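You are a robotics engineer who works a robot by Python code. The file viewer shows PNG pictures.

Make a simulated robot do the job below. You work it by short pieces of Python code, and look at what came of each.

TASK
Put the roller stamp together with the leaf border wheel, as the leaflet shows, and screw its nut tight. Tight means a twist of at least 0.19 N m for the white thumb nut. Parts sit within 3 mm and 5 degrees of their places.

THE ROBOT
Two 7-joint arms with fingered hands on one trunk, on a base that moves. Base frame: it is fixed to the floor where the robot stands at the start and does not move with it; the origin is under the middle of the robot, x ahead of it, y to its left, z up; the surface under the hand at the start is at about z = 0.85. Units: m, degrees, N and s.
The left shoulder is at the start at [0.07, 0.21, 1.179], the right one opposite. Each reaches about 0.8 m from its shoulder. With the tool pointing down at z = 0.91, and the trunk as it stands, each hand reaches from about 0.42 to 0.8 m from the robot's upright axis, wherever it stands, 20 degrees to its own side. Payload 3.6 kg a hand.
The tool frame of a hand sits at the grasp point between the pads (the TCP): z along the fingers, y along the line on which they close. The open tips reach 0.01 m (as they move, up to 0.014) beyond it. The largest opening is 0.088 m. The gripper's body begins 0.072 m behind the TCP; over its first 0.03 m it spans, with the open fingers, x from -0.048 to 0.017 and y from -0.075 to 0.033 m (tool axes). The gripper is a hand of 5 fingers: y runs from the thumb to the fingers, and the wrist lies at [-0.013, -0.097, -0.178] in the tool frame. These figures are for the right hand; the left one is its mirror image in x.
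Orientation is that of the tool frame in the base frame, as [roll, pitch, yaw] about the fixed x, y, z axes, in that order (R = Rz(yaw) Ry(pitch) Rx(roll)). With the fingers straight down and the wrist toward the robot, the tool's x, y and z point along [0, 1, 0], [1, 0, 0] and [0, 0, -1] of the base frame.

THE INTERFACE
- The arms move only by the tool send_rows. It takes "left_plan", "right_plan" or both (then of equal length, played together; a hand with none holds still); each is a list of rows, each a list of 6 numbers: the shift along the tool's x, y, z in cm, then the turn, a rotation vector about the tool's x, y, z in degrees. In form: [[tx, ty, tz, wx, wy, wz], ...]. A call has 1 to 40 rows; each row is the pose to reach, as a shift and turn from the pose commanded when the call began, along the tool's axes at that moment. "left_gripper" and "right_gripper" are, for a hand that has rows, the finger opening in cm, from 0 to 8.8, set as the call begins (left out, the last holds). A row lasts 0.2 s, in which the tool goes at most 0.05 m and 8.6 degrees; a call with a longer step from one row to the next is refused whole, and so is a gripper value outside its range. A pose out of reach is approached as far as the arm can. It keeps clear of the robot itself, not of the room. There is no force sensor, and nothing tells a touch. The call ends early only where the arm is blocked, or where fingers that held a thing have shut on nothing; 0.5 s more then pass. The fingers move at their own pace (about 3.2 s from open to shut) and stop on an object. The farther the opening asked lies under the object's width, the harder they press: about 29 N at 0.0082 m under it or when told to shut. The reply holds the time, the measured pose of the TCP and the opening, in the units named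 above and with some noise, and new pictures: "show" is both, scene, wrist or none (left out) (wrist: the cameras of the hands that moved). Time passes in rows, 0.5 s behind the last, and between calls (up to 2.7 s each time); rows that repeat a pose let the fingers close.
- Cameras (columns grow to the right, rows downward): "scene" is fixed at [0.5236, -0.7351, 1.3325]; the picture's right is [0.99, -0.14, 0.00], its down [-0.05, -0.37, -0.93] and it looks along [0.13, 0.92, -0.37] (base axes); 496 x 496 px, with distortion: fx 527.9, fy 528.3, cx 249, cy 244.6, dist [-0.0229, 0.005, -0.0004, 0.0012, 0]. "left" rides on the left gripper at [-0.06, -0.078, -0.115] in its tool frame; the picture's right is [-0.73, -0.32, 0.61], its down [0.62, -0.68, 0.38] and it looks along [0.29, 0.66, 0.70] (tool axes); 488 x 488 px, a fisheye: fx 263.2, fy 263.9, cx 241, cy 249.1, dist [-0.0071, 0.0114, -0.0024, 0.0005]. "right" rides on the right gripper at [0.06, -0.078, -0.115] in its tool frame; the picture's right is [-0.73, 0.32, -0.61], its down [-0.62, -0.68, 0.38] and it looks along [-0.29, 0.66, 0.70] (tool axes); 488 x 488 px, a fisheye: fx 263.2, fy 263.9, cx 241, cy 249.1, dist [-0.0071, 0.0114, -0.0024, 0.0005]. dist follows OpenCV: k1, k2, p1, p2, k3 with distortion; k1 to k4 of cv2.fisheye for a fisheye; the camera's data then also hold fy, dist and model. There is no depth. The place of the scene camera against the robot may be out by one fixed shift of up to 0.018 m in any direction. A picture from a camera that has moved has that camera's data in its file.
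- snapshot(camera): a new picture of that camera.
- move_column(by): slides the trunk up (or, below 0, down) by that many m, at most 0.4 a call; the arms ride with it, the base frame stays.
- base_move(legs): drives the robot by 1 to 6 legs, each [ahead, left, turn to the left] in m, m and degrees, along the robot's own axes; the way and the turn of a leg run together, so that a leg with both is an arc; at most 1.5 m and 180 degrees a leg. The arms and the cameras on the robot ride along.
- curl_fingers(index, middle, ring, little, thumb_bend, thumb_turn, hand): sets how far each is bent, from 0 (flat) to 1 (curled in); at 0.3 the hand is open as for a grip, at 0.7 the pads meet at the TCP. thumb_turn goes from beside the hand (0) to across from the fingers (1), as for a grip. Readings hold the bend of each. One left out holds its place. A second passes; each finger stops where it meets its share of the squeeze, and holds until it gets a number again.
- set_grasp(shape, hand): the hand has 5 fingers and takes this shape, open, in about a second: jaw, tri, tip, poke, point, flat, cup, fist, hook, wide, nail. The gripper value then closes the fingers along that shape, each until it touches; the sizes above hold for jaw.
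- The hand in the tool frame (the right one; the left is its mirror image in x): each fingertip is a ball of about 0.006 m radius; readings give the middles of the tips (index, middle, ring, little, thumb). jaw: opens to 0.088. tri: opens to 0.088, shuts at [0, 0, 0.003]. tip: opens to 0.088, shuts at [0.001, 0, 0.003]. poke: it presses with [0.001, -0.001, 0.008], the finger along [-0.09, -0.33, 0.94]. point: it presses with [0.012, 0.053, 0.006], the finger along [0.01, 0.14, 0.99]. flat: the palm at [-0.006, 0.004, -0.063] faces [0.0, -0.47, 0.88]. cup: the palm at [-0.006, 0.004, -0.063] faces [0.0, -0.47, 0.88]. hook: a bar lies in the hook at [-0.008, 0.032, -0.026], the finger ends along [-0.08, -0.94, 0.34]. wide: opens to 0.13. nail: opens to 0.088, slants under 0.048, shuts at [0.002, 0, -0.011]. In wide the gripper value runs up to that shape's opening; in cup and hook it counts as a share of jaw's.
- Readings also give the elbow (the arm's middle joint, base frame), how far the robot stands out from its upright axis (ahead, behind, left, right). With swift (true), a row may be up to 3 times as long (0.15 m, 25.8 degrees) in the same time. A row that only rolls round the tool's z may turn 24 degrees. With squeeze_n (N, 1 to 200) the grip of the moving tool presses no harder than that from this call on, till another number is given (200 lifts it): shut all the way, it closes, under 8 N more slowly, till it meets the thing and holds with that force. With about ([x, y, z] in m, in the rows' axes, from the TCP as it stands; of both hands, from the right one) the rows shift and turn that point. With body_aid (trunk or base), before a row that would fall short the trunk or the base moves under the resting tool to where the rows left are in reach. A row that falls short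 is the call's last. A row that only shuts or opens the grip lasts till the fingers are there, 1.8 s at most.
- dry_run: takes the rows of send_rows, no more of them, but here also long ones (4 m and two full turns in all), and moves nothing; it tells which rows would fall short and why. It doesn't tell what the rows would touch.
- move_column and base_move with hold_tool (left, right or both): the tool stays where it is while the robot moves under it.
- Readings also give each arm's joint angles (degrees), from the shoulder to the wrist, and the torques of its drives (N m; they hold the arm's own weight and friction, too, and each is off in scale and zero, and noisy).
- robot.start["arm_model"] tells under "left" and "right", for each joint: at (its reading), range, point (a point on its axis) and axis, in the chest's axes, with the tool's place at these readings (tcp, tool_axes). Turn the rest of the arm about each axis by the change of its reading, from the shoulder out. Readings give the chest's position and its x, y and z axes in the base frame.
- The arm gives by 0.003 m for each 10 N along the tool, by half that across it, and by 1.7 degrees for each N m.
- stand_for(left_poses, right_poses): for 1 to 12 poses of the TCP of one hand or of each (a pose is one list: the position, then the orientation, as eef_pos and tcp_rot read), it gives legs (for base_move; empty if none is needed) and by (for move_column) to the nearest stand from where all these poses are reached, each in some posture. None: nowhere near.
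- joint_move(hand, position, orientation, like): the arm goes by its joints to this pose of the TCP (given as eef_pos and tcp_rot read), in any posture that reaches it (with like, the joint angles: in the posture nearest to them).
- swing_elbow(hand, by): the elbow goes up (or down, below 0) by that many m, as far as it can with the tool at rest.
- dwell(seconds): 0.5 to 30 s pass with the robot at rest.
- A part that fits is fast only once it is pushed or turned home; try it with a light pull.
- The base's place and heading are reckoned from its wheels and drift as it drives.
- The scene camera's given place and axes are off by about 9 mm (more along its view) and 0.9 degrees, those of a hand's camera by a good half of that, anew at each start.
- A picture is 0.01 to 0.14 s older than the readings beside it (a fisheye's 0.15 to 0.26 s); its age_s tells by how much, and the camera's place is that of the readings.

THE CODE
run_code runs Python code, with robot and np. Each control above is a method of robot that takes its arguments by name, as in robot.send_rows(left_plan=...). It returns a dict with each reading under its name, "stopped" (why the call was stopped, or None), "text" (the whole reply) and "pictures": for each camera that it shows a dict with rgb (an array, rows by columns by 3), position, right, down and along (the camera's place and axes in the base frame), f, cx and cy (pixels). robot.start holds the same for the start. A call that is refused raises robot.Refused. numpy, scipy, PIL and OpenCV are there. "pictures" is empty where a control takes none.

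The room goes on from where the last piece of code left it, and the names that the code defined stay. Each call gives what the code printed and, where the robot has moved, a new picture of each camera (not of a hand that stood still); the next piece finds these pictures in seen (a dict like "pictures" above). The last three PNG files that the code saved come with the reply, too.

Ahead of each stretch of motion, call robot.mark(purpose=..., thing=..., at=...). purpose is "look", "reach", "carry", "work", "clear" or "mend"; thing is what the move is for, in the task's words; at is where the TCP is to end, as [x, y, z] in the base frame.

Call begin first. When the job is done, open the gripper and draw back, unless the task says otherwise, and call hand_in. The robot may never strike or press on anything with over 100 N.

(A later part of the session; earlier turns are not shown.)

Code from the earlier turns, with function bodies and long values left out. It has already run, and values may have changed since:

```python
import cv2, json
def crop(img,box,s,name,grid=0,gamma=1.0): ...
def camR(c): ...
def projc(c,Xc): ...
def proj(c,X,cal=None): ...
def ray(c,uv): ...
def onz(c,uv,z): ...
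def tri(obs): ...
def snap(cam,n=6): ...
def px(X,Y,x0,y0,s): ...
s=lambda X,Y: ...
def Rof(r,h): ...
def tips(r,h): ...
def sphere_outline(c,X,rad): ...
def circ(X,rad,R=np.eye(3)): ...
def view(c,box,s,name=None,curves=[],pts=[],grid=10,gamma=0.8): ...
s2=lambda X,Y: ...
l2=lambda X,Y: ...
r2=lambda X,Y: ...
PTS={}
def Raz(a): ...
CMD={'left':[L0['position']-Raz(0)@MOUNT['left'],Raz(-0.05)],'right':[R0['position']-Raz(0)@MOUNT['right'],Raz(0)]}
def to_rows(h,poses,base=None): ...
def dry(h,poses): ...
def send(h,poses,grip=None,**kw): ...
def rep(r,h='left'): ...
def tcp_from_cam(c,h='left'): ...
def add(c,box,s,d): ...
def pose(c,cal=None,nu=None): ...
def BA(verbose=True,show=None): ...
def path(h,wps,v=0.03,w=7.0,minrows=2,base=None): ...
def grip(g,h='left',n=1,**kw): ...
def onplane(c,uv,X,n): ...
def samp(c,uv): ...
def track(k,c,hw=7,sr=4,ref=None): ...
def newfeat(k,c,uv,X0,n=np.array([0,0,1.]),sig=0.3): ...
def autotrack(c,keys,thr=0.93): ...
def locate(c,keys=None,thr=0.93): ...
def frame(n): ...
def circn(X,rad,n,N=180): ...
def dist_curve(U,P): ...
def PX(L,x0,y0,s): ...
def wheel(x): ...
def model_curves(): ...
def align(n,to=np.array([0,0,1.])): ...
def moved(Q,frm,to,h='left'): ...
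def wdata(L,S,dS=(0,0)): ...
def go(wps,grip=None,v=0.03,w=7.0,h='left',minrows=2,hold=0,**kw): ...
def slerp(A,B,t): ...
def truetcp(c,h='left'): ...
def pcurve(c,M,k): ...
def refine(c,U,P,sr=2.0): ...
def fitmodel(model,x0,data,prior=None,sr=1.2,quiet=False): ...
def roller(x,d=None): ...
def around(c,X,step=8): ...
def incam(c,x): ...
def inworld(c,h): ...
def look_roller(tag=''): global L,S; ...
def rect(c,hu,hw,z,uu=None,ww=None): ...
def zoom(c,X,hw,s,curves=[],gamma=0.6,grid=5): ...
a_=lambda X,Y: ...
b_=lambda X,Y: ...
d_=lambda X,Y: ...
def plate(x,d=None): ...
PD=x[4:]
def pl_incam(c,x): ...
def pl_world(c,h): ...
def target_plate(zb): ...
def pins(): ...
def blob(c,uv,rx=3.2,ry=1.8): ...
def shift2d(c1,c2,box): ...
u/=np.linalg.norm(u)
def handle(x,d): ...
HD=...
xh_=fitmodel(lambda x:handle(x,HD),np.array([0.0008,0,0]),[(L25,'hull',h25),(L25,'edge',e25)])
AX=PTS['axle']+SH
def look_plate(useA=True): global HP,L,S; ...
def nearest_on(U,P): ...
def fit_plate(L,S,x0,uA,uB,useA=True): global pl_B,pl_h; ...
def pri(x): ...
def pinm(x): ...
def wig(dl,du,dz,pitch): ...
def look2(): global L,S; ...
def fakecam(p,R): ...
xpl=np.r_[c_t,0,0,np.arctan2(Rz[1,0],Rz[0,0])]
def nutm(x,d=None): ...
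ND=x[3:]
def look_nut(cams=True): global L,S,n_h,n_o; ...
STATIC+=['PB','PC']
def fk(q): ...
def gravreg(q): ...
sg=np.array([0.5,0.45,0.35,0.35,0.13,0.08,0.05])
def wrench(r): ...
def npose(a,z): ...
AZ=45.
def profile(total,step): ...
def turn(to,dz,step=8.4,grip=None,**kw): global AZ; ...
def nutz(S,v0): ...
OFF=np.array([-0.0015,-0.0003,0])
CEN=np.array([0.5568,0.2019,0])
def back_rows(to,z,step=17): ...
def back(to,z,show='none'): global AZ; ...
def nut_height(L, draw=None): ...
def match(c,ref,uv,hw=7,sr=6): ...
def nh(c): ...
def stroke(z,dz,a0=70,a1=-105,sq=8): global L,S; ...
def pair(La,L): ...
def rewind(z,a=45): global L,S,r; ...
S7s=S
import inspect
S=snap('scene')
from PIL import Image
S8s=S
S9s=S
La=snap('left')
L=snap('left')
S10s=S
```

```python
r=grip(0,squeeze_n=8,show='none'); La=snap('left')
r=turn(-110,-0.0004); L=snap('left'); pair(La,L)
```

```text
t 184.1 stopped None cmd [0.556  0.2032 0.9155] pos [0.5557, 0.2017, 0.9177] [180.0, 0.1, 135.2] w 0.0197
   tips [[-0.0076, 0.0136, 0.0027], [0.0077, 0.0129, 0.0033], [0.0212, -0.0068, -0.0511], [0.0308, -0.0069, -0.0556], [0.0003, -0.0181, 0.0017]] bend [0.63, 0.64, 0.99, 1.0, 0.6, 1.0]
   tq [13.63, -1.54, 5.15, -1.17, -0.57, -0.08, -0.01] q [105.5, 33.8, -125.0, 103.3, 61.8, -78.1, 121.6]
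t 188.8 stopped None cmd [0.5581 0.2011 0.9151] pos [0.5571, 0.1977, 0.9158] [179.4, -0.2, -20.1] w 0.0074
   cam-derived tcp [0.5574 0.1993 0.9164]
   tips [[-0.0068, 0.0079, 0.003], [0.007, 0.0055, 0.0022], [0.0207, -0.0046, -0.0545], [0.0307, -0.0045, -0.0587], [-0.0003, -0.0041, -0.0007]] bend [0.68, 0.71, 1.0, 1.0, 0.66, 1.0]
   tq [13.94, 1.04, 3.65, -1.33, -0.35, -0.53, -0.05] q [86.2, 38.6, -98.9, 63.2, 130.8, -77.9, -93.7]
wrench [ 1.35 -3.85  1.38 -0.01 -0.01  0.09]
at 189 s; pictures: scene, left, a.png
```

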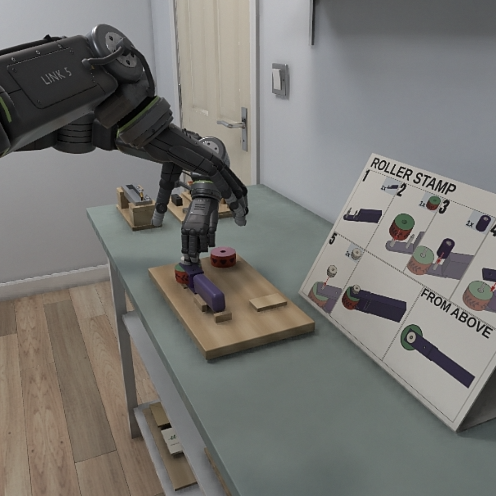

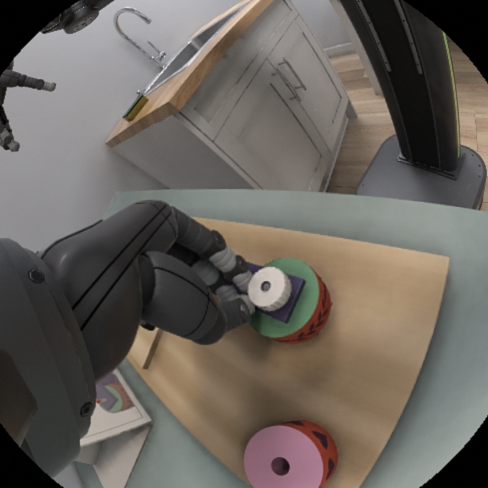

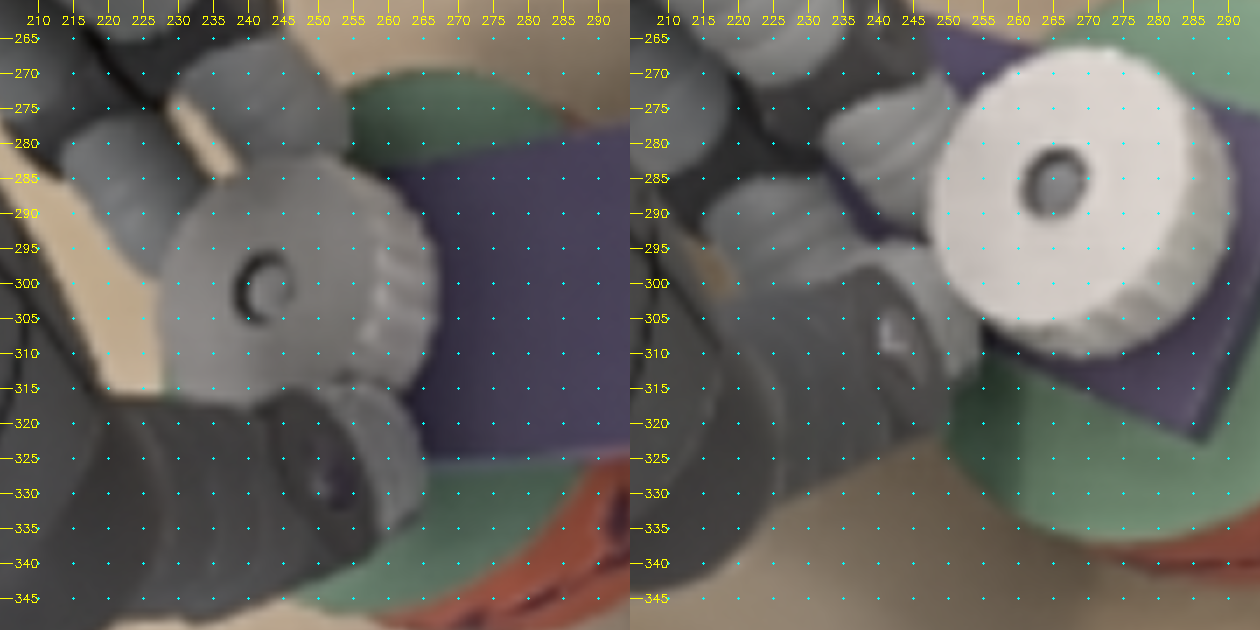

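```python
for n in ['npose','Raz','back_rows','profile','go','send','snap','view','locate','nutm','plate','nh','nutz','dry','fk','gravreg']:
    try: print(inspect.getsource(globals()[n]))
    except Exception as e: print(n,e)
print('STATIC',STATIC if not callable(STATIC) else 'fn')
print('xpl',xpl,'AX',AX,'sg',sg)
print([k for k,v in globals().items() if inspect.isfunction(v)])
Sm=snap('scene',24); Lm=snap('left')
a=view(S10s,(140,230,330,370),5,gamma=0.8,grid=10); b=view(Sm,(140,230,330,370),5,gamma=0.8,grid=10)
Image.fromarray(np.vstack([a,b])).save('a.png')
view(Lm,(190,220,350,380),6,'b.png',gamma=0.7,grid=10)
```

```text
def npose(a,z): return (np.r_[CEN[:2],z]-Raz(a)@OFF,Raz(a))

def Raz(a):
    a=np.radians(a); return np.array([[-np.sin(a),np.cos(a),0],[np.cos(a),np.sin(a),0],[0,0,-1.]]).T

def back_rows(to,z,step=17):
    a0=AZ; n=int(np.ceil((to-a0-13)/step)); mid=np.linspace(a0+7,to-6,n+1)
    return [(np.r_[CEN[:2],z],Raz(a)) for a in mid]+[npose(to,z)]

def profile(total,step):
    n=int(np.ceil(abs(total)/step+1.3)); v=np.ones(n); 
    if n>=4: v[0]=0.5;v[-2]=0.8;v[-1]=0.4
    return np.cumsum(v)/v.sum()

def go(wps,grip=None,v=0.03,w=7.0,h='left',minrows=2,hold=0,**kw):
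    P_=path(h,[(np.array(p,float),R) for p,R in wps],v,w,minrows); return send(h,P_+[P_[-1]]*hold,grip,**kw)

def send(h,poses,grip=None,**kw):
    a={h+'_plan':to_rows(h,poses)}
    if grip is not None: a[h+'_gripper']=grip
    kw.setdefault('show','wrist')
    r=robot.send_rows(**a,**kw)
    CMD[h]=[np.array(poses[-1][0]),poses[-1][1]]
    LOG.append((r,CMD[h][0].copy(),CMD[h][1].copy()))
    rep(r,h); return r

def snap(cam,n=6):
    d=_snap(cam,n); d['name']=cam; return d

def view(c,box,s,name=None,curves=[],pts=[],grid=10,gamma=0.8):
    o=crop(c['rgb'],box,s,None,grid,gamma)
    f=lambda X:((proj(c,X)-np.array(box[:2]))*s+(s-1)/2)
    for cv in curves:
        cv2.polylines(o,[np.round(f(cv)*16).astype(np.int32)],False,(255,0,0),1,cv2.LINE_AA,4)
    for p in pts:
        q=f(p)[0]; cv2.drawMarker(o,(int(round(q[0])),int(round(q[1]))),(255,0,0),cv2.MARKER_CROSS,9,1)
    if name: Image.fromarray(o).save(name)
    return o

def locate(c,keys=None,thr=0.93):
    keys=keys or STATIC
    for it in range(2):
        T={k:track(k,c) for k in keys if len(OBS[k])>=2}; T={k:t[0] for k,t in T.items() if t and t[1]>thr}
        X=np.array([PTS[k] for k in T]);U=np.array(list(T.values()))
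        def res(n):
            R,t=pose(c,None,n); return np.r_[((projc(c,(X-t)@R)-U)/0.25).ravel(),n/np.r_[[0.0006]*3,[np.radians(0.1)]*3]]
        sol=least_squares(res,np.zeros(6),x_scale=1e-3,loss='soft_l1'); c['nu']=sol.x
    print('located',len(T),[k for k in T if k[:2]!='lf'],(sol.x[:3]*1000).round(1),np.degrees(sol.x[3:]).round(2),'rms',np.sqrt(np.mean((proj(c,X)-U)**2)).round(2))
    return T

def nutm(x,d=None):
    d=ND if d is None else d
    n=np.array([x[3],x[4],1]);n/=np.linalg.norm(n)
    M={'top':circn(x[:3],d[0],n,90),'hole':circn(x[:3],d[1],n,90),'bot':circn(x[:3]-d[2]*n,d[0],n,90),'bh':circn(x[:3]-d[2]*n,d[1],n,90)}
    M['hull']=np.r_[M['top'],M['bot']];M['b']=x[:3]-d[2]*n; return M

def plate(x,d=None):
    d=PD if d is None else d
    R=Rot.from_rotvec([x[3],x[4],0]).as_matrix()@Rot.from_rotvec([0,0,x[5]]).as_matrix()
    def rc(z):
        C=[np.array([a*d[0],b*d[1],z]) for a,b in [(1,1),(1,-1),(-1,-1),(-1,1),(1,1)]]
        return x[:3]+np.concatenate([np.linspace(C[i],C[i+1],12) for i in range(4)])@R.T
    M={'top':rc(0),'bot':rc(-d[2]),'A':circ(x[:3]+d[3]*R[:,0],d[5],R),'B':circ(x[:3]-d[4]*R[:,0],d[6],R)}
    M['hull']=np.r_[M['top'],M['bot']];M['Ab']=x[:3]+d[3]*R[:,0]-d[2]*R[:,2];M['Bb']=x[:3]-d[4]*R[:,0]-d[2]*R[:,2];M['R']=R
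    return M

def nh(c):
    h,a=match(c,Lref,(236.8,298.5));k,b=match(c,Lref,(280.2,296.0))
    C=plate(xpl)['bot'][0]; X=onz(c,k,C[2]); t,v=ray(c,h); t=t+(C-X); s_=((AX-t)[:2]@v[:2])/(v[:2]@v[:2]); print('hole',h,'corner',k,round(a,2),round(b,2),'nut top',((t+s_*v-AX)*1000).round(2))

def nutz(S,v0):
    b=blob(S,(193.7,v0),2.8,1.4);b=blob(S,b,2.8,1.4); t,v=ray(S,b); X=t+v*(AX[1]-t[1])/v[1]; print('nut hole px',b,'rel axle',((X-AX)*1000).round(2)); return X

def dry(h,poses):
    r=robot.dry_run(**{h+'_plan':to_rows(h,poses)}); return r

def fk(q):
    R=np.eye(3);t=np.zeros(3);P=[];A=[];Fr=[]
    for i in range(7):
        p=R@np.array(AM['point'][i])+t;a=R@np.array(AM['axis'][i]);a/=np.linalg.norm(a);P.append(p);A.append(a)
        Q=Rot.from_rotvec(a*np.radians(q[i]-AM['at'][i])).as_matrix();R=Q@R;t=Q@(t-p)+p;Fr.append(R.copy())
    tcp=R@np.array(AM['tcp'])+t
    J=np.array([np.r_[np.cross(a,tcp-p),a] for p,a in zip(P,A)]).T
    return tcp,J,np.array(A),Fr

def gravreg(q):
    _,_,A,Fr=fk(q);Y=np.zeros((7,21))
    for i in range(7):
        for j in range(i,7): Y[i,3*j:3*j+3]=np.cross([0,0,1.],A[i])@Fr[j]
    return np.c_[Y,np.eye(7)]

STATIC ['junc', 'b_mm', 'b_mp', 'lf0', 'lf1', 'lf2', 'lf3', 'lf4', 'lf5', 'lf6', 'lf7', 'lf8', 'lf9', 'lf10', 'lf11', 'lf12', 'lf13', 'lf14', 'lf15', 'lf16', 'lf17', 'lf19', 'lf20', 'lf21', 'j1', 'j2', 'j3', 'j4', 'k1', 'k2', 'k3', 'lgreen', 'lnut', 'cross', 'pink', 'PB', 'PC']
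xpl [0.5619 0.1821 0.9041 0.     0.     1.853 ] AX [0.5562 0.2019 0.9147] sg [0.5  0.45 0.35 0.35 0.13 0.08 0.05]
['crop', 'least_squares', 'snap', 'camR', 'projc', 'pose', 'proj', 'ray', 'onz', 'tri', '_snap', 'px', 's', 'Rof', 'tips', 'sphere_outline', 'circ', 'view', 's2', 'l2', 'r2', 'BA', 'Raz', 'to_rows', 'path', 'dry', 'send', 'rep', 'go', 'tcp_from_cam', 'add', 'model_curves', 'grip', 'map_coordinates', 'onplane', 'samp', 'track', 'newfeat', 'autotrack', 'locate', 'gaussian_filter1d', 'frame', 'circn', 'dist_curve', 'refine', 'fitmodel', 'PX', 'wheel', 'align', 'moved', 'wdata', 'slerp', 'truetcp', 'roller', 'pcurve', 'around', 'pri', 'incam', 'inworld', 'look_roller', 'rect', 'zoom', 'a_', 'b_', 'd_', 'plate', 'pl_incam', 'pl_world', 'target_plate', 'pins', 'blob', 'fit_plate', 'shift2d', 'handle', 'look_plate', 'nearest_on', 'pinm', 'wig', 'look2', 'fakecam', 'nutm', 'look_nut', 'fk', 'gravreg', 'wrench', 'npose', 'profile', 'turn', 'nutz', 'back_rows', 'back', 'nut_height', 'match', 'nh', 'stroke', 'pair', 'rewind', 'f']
at 189 s; pictures: a.png, b.png
```

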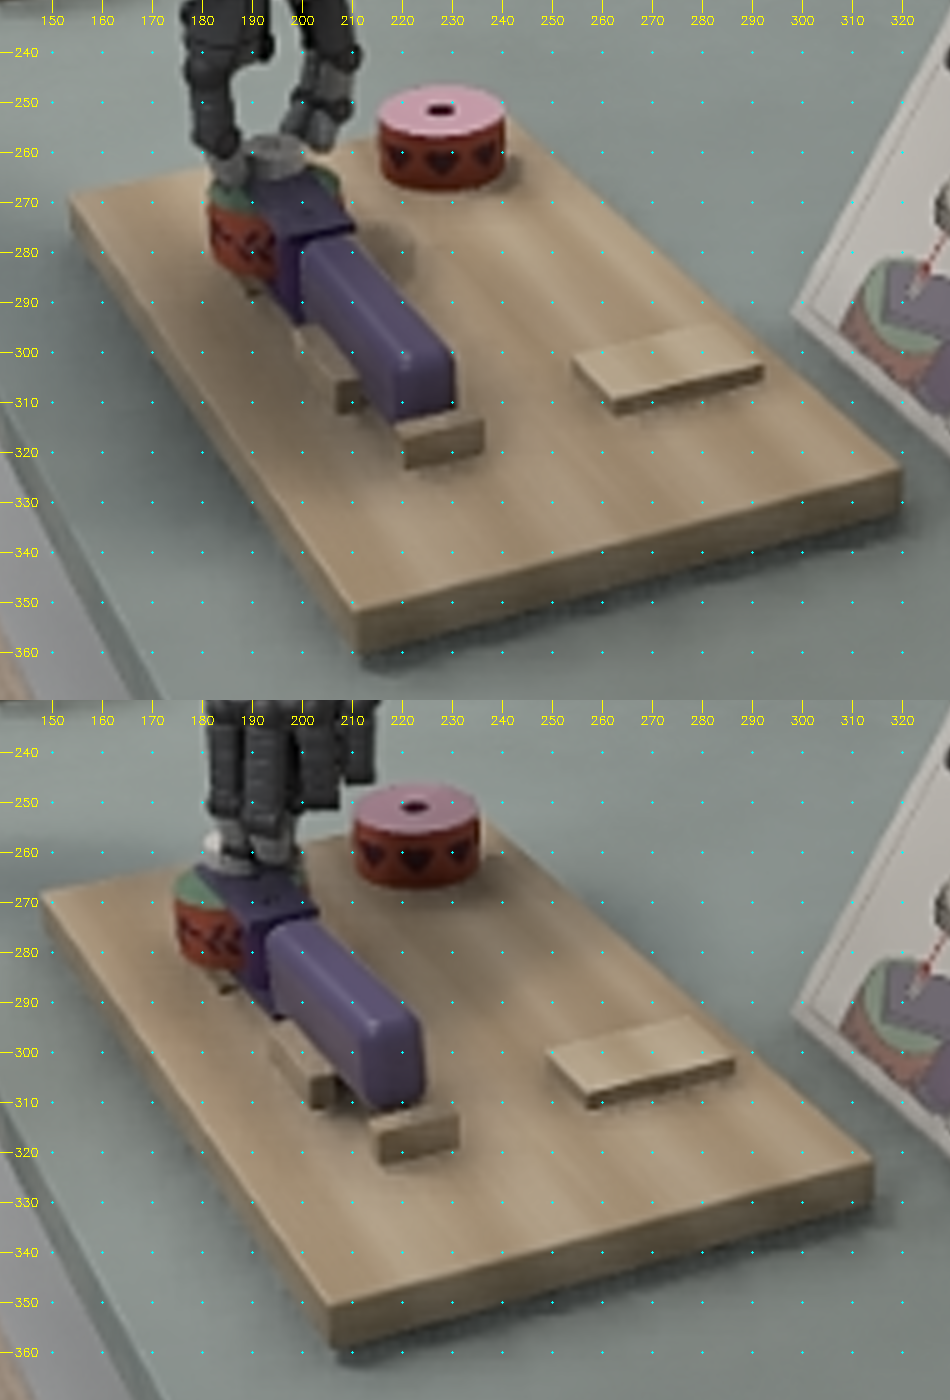

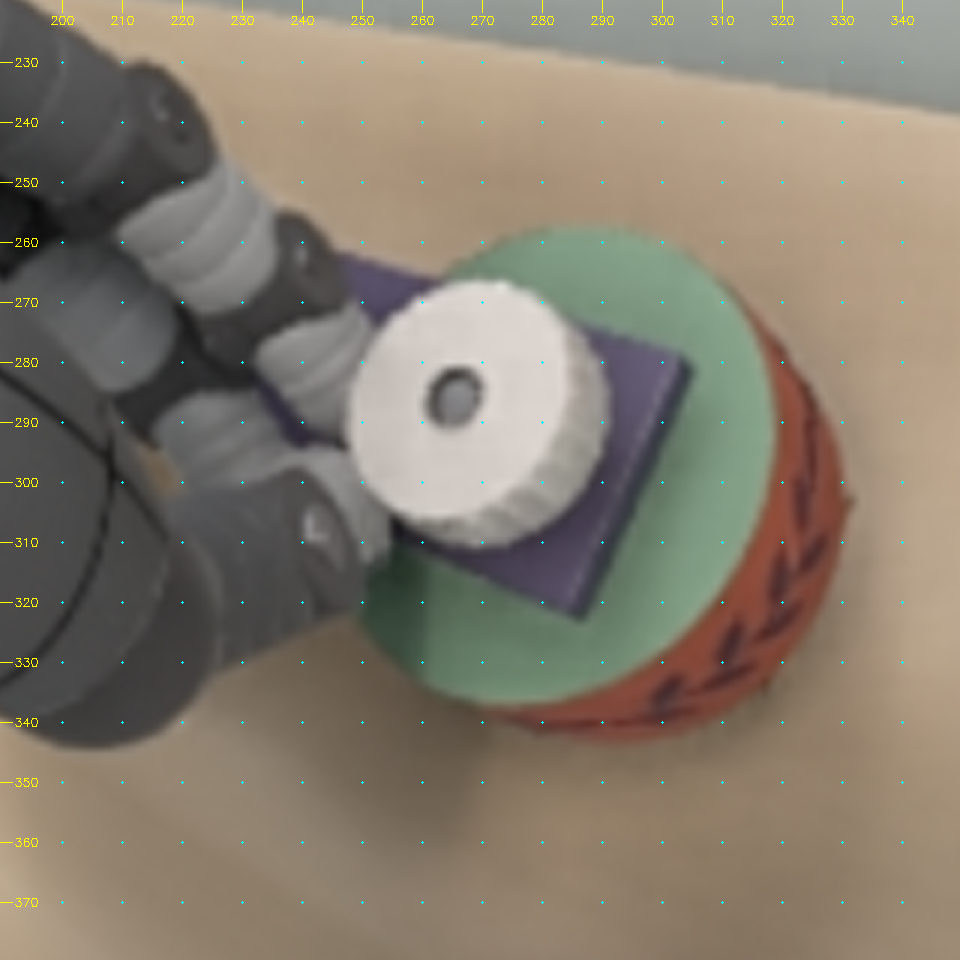

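```python
robot.mark(purpose='mend',thing='white thumb nut',at=[0.546,0.206,0.915])
r=grip(3.6); print(wrench(r)[0].round(2))
S=snap('scene',24); L=snap('left')
a=view(S10s,(140,230,330,370),5,gamma=0.8,grid=10); b=view(S,(140,230,330,370),5,gamma=0.8,grid=10)
Image.fromarray(np.vstack([a,b])).save('a.png')
view(L,(190,220,350,380),6,'b.png',gamma=0.7,grid=10)
print(CEN,OFF,ND,PD)
print({k:PTS[k].round(4) for k in PTS if k[:2]!='lf'})
```

```text
t 190.3 stopped None cmd [0.5581 0.2011 0.9151] pos [0.5561, 0.1996, 0.9162] [179.8, 0.0, -20.1] w 0.0358
   cam-derived tcp [0.5565 0.2002 0.9177]
   tips [[-0.0072, 0.0242, 0.0031], [0.0075, 0.0232, 0.0028], [0.0211, -0.0053, -0.0468], [0.0311, -0.0069, -0.0518], [0.0008, -0.0247, 0.0033]] bend [0.53, 0.53, 0.95, 0.96, 0.54, 1.0]
   tq [15.07, -0.02, 5.04, -0.34, 0.36, 0.06, 0.0] q [86.3, 38.7, -99.1, 63.5, 130.4, -77.8, -93.3]
[-0.02 -0.31 -0.26  0.    0.01 -0.03]
[0.5568 0.2019 0.    ] [-0.0015 -0.0003  0.    ] [0.0118 0.0032 0.009 ] [0.0343 0.0138 0.0046 0.0206 0.0198 0.0033 0.0024]
{'green': array([0.5591, 0.2689, 0.8947]), 'pink': array([0.63  , 0.2756, 0.8947]), 'ink': array([0.6611, 0.1889, 0.8943]), 'A': array([0.6846, 0.0985, 0.8812]), 'B': array([0.6961, 0.0598, 0.8812]), 'nut': array([ 0.6203, -0.0031,  0.8806]), 'axle': array([0.5552, 0.2019, 0.9147]), 'pin': array([0.5665, 0.163 , 0.9041]), 'p1': array([0.6667, 0.1081, 0.881 ]), 'p2': array([0.6937, 0.1155, 0.8811]), 'p3': array([0.7131, 0.0493, 0.881 ]), 'p4': array([0.6863, 0.0416, 0.881 ]), 'TL': array([0.8976, 0.1876, 1.1134]), 'BL': array([0.7529, 0.1481, 0.853 ]), 'BR': array([ 0.8636, -0.2581,  0.853 ]), 'cross': array([0.8481, 0.0608, 0.9736]), 'junc': array([ 0.8241, -0.1035,  0.8583]), 'b_pm': array([0.7572, 0.0052, 0.8675]), 'b_mm': array([ 0.5664, -0.0498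,  0.8673]), 'b_mp': array([0.4711, 0.2766, 0.8674]), 'lgreen': array([0.8966, 0.0219, 1.0356]), 'lnut': array([ 0.8589, -0.1205,  0.9089]), 'axsh': array([0.5552, 0.2019, 0.8989]), 'j1': array([0.5593, 0.2281, 0.8715]), 'j2': array([0.5373, 0.2215, 0.8708]), 'j3': array([0.533 , 0.2022, 0.8693]), 'j4': array([0.5744, 0.2144, 0.8701]), 'j5': array([0.5617, 0.1313, 0.8715]), 'k1': array([0.6569, 0.0876, 0.8746]), 'k2': array([0.6656, 0.055 , 0.876 ]), 'k3': array([0.5586, 0.1116, 0.8801]), 'pinsh': array([0.5665, 0.163 , 0.899 ]), 'PB': array([0.5676, 0.1629, 0.9045]), 'PC': array([0.5849, 0.1527, 0.9045])}
at 190 s; pictures: scene, left, a.png, b.png
```

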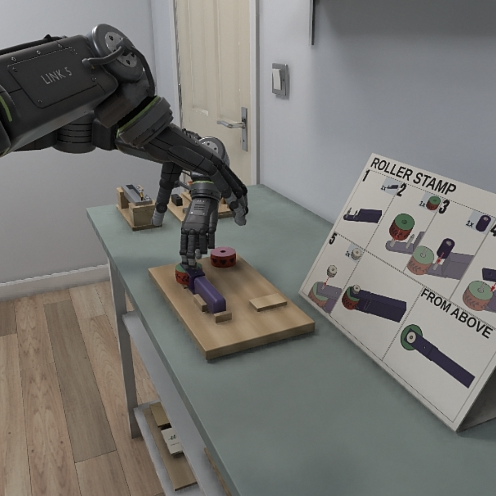

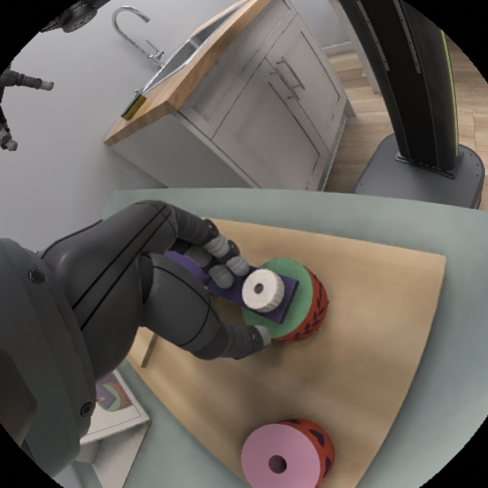

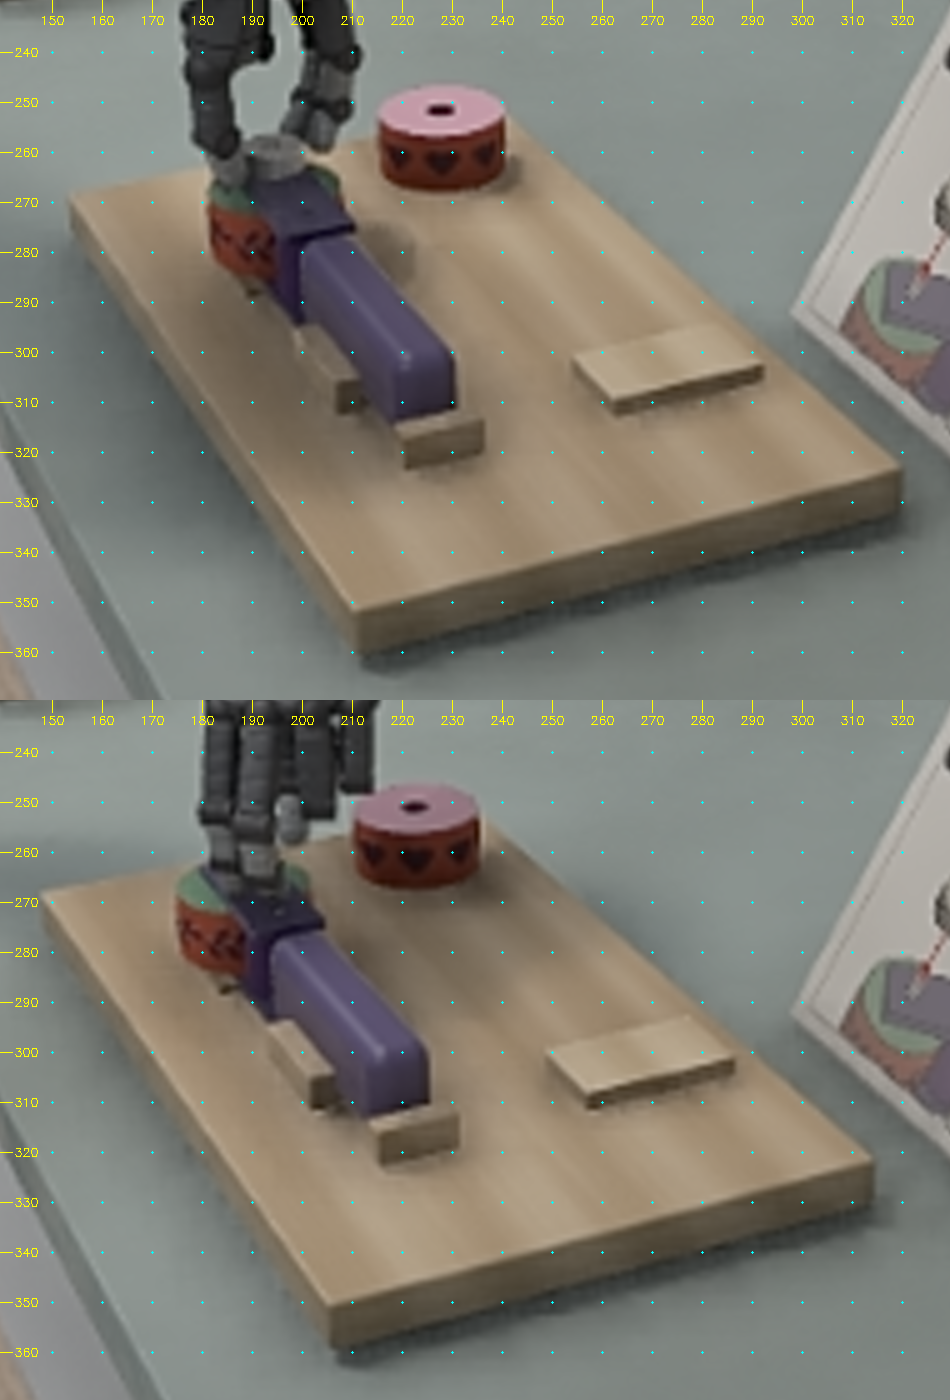

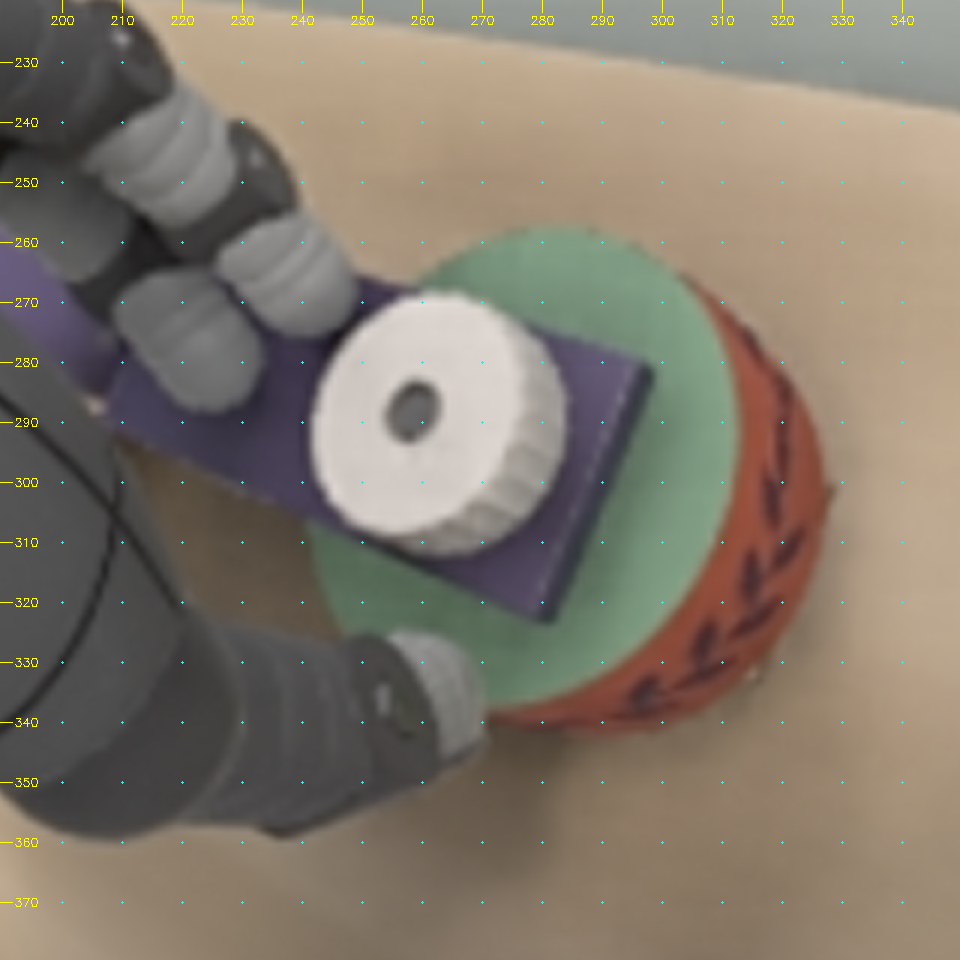

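```python
Rr=snap('right',12)
Image.fromarray(Rr['rgb'].astype(np.uint8)).resize((976,976),Image.BICUBIC).save('a.png')
X0=[];X1=[]
for k in ['b_mp','b_mm','b_pm','pink','k1','k2','k3','PB','PC']:
    u0=proj(S10s,PTS[k])[0]; u1,sc=match(S,S10s,u0,5,9)
    a=onz(S10s,u0,PTS[k][2]);b=onz(S,u1,PTS[k][2]); print(k,u0.round(1),(u1-u0).round(2),round(sc,2),((b-a)*1000).round(1))
for z in (0.915,0.916,0.917): print('nut from left cam',z,onz(L,(258.4,288.2),z))
print(L.get('nu'),Rr.get('nu'))
print(Rr['r'].keys())
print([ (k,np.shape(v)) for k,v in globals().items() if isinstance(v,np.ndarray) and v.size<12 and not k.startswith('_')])
```

```text
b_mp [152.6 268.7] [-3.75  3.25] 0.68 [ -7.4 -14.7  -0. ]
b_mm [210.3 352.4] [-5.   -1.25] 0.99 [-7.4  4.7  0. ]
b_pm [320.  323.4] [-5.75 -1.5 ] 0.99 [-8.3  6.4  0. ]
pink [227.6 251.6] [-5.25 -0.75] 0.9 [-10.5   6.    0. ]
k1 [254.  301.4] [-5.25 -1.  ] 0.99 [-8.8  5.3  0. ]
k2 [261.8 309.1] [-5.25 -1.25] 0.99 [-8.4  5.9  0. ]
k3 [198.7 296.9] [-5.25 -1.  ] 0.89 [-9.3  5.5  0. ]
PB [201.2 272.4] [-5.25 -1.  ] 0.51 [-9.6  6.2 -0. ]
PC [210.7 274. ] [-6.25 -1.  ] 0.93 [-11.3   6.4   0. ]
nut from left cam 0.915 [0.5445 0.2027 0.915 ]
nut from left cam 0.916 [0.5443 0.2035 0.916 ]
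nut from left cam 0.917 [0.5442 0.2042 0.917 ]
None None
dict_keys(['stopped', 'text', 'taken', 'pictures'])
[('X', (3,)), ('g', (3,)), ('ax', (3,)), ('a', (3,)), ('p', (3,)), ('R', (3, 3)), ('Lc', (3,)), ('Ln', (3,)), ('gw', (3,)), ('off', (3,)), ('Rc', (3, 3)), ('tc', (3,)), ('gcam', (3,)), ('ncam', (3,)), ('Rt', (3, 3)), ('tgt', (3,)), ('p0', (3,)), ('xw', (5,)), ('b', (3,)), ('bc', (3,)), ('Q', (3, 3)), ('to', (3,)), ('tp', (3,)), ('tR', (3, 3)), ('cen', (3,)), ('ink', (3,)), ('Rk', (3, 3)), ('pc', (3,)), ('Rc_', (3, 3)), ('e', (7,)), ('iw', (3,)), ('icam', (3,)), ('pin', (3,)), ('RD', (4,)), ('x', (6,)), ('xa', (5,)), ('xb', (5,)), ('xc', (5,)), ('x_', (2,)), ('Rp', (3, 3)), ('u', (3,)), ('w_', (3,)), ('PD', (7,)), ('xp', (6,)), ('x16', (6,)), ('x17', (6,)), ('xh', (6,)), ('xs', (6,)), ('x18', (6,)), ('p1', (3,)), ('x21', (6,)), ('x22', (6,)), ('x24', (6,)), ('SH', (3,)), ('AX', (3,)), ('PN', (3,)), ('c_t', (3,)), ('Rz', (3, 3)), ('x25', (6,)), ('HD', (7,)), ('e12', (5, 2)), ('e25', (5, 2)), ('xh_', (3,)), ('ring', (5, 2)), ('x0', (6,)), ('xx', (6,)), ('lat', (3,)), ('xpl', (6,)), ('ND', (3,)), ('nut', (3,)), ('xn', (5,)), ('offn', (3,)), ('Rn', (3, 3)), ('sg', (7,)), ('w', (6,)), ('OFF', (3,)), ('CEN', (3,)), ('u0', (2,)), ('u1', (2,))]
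at 190 s; pictures: a.png
```

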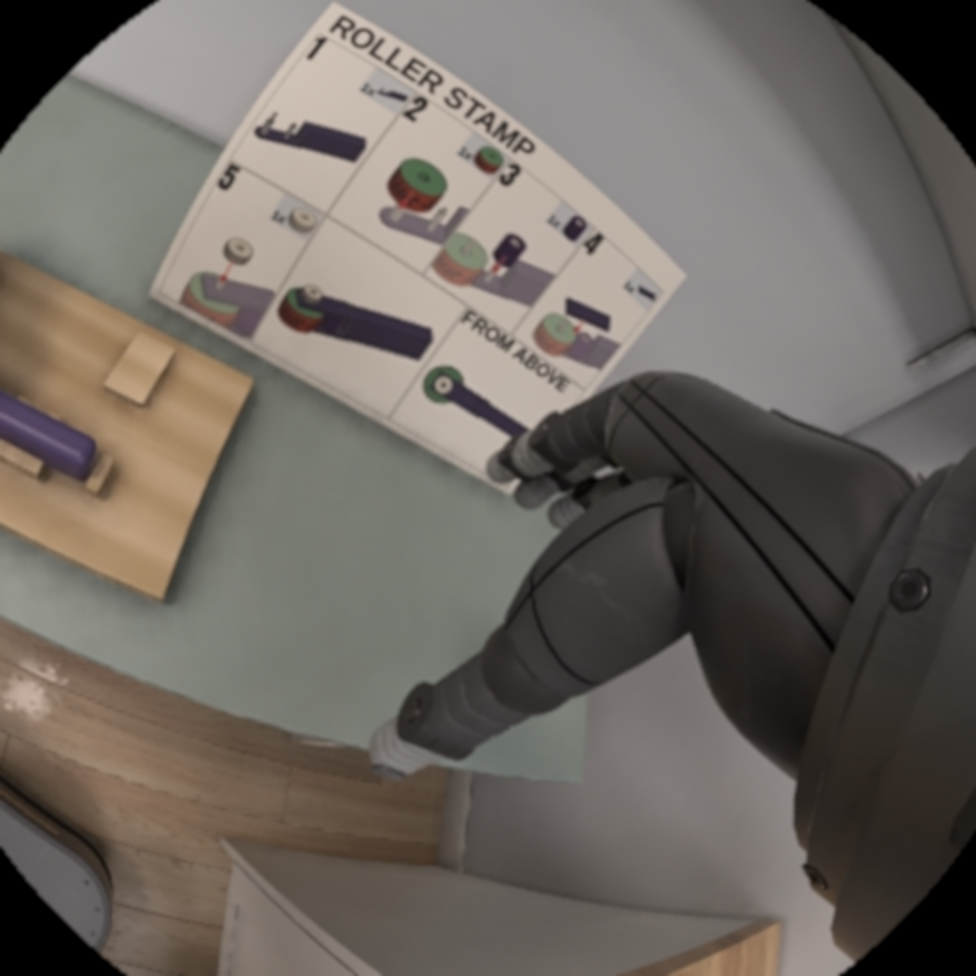

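```python
print(HD,u,xh_)
dN=onz(L,(258.4,288.2),0.916)-onz(L,(241.3,298.5),0.916); print('nut shift rel. to grip',dN)
DB=np.array([-0.0104,0.0050,0])
xh2=np.r_[xh_[:2]+np.array([-0.0100,0.0053]),xh_[2]+np.radians(0.55)]
H=handle(xh2,HD)
a=view(S,(165,250,245,330),10,curves=[],gamma=0.8,grid=10)
def draw(o,c,box,s,U):
    cv2.polylines(o,[np.round(((U-np.array(box[:2]))*s+(s-1)/2)*16).astype(np.int32)],True,(255,0,0),1,cv2.LINE_AA,4);return o
a=draw(a,S,(165,250,245,330),10,pcurve(S,H,'hull'))
b=draw(view(Rr,(0,180,80,260),10,gamma=0.8,grid=10),Rr,(0,180,80,260),10,pcurve(Rr,H,'hull'))
Image.fromarray(np.hstack([a,b])).save('a.png')
ang=np.degrees(np.arctan2(u[1],u[0])+xh2[2]); uu=np.array([np.cos(np.radians(ang)),np.sin(np.radians(ang)),0]); vv=np.array([-uu[1],uu[0],0])
o=np.r_[PTS['pin'][:2]+xh2[:2],0]
for k in ['k3','j5','j3','j4','j1','j2']: print(k,((PTS[k]-PTS['pin'])@u).round(4),((PTS[k]-PTS['pin'])@vv).round(4),PTS[k][2])
for px_ in [(201.5,306),(206.5,305.2),(215.5,317),(231,314)]:
    X=onz(S,px_,0.880);print(px_,((X-o)@uu).round(4),((X-o)@vv).round(4))
GH=o+uu*(HD[1]+0.028)+vv*(HD[2]+HD[3])/2+[0,0,0.8925]; RH=Raz(ang-90); print('grasp',GH,ang-90,'dist to nut',np.linalg.norm((GH-AX-DB)[:2]))
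print(CMD['right'])
Pr=path('right',[(GH+[0,-0.01,0.07],RH),(GH,RH)],0.035,7);print(len(Pr))
print(dry('right',Pr)['text'][:900])
```

```text
[-0.0179 -0.124   0.0112 -0.0118  0.9041  0.0074  0.0134] [-0.2785  0.9604  0.    ] [ 0.0008 -0.0001 -0.0006]
nut shift rel. to grip [-0.0117  0.006   0.    ]
k3 -0.0471 0.0223 0.8801050048118471
j5 -0.0291 0.0136 0.871478065699891
j3 0.047 0.0208 0.8692592051739604
j4 0.0472 -0.0223 0.8701279683588568
j1 0.0645 -0.0118 0.8714863762880778
j2 0.0644 0.0112 0.8707775078497865
(201.5, 306) -0.0886 0.0221
(206.5, 305.2) -0.0898 0.0132
(215.5, 317) -0.135 0.0141
(231, 314) -0.1374 -0.0135
grasp [0.5851 0.0763 0.8925] 16.68546455102181 dist to nut 0.13638590968164435
[array([ 0.5536, -0.1253,  1.1199]), array([[-0.,  1.,  0.],
       [ 1.,  0.,  0.],
       [ 0.,  0., -1.]])]
15
every row is in reach
right fingertips at the last pose, as now bent (base frame): [[0.63, 0.094, 0.89], [0.635, 0.081, 0.889], [0.639, 0.068, 0.892], [0.641, 0.055, 0.908], [0.537, 0.061, 0.891]]
at 190 s; pictures: scene, a.png
```

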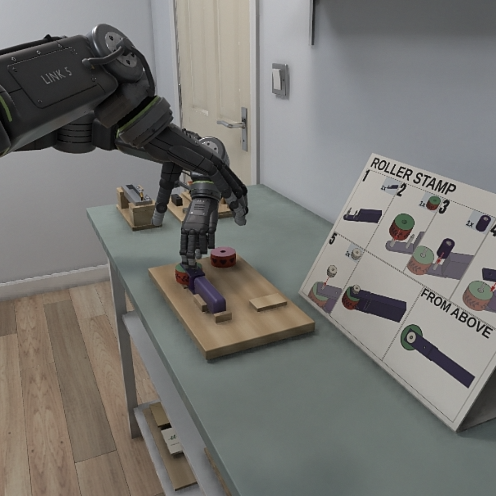

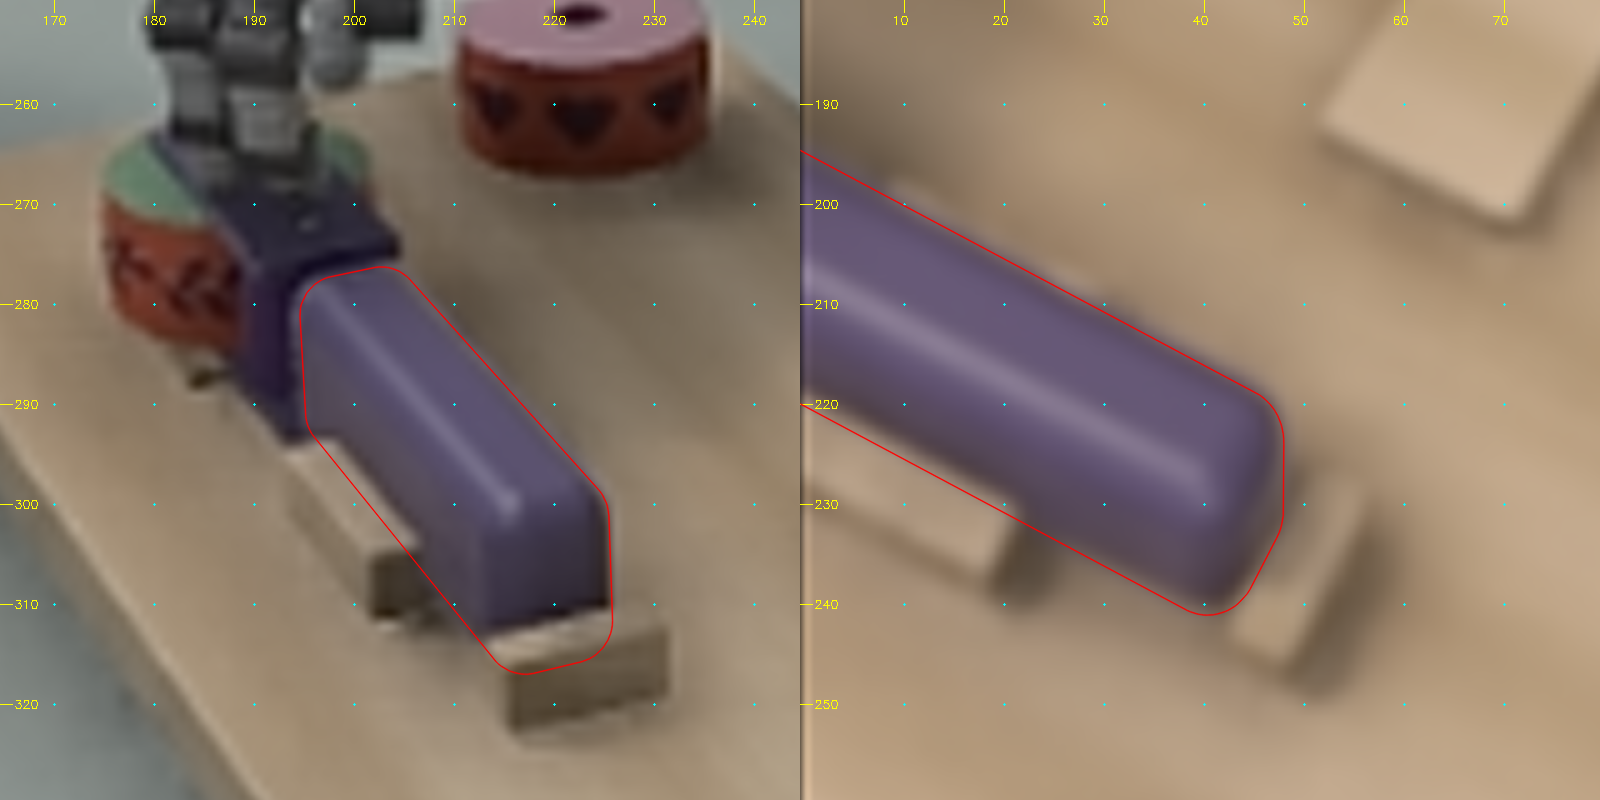

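```python
def send2(Pl,Pr,gl=None,gr=None,**kw):
    a={'left_plan':to_rows('left',Pl),'right_plan':to_rows('right',Pr)}
    if gl is not None: a['left_gripper']=gl
    if gr is not None: a['right_gripper']=gr
    kw.setdefault('show','wrist'); r=robot.send_rows(**a,**kw)
    CMD['left']=[np.array(Pl[-1][0]),Pl[-1][1]];CMD['right']=[np.array(Pr[-1][0]),Pr[-1][1]]
    rep(r,'left');rep(r,'right');return r
CEN0=CEN.copy(); AX0=AX.copy(); xpl0=xpl.copy()
DN=np.array([-0.0112,0.0053,0]); CEN=CEN0+DN; AX=AX0+DN; xpl=xpl0+np.r_[DN,0,0,np.radians(0.55)]
GH=o+uu*(-0.096)+vv*(HD[2]+HD[3])/2+[0,0,0.8945]
Pr=path('right',[(GH+[0.002,-0.012,0.065],RH),(GH,RH)],0.035,7); n=len(Pr)
sm=lambda t:(lambda t:t*t*(3-2*t))(np.clip(t,0,1))
p0=CMD['left'][0].copy(); d0=p0-npose(AZ,p0[2])[0]; A1=-42
Pl=[]
for t in np.arange(1,n+1)/n:
    p,R=npose(AZ+(A1-AZ)*sm((t-0.15)/0.85),p0[2]+0.003*np.sin(np.pi*t)**0.7 if t<1 else p0[2]); Pl.append((p+d0*(1-sm(t/0.35)),R))
d=robot.dry_run(left_plan=to_rows('left',Pl),right_plan=to_rows('right',Pr))['text'];print(d[:200]); print(np.array([p for p,R in Pr]))
assert 'every row' in d
robot.mark(purpose='reach',thing='roller stamp handle',at=GH.round(4).tolist())
robot.set_grasp(shape='tri',hand='right')
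r=send2(Pl,Pr,gr=4.6); AZ=A1
print(wrench(r)[0].round(2))
L=snap('left');Rr=snap('right');S=snap('scene',12)
view(L,(205,260,295,350),10,'b.png',gamma=0.7,grid=5)
Image.fromarray(draw(view(Rr,(150,220,330,400),5,gamma=0.8,grid=10),Rr,(150,220,330,400),5,pcurve(Rr,H,'hull'))).save('a.png')
view(S,(165,240,255,330),10,'c.png',gamma=0.8,grid=10)
```

```text
every row is in reach
left fingertips at the last pose, as now bent (base frame): [[0.559, 0.186, 0.912], [0.568, 0.196, 0.913], [0.556, 0.226, 0.963], [0.562, 0.234, 0.968], [0.527, 0.224, 0.913]]
ri
[[ 0.554  -0.1232  1.1188]
 [ 0.5554 -0.1166  1.1156]
 [ 0.5582 -0.1024  1.1084]
 [ 0.5628 -0.0793  1.0959]
 [ 0.5689 -0.0485  1.0777]
 [ 0.5753 -0.014   1.0542]
 [ 0.5811  0.0188  1.0268]
 [ 0.5852  0.0447  0.9976]
 [ 0.587   0.0609  0.9692]
 [ 0.5871  0.0687  0.9438]
 [ 0.5867  0.0735  0.9231]
 [ 0.5861  0.0756  0.9084]
 [ 0.5855  0.0762  0.8997]
 [ 0.5852  0.0763  0.8958]
 [ 0.5851  0.0763  0.8945]]
t 195.5 stopped None cmd [0.5468 0.2081 0.9151] pos [0.5453, 0.2078, 0.9164] [-180.0, 0.2, 48.1] w 0.0353
   cam-derived tcp [0.5455 0.2085 0.9163]
   tips [[-0.0072, 0.0242, 0.0031], [0.0075, 0.0232, 0.0028], [0.0211, -0.0053, -0.0468], [0.03, -0.0054, -0.0519], [0.0005, -0.0239, 0.0033]] bend [0.53, 0.53, 0.95, 0.96, 0.54, 1.0]
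   tq [11.29, -1.87, 5.0, -0.9, -0.13, 0.37, -0.05] q [103.8, 54.7, -123.1, 101.7, 91.4, -30.2, 3.6]
t 195.5 stopped None cmd [0.5851 0.0763 0.8945] pos [0.5853, 0.0747, 0.8933] [180.0, -0.2, 106.7] w 0.0454
   cam-derived tcp [0.584  0.0748 0.8933]
   tips [[0.0072, 0.0285, 0.0038], [-0.0076, 0.0291, 0.0032], [-0.0223, -0.0057, -0.0455], [-0.0297, -0.0064, -0.0514], [-0.0001, -0.0292, 0.0025]] bend [0.49, 0.49, 0.95, 0.96, 0.5, 1.0]
   tq [14.92, -0.16, 5.24, -0.35, -0.42, 0.15, -0.15] q [90.2, 6.6, -109.6, 78.9, 56.4, -53.8, 73.3]
[ 0.49 -0.98  0.71  0.01  0.01 -0.  ]
at 196 s; pictures: scene, right, left, b.png, a.png, c.png
```

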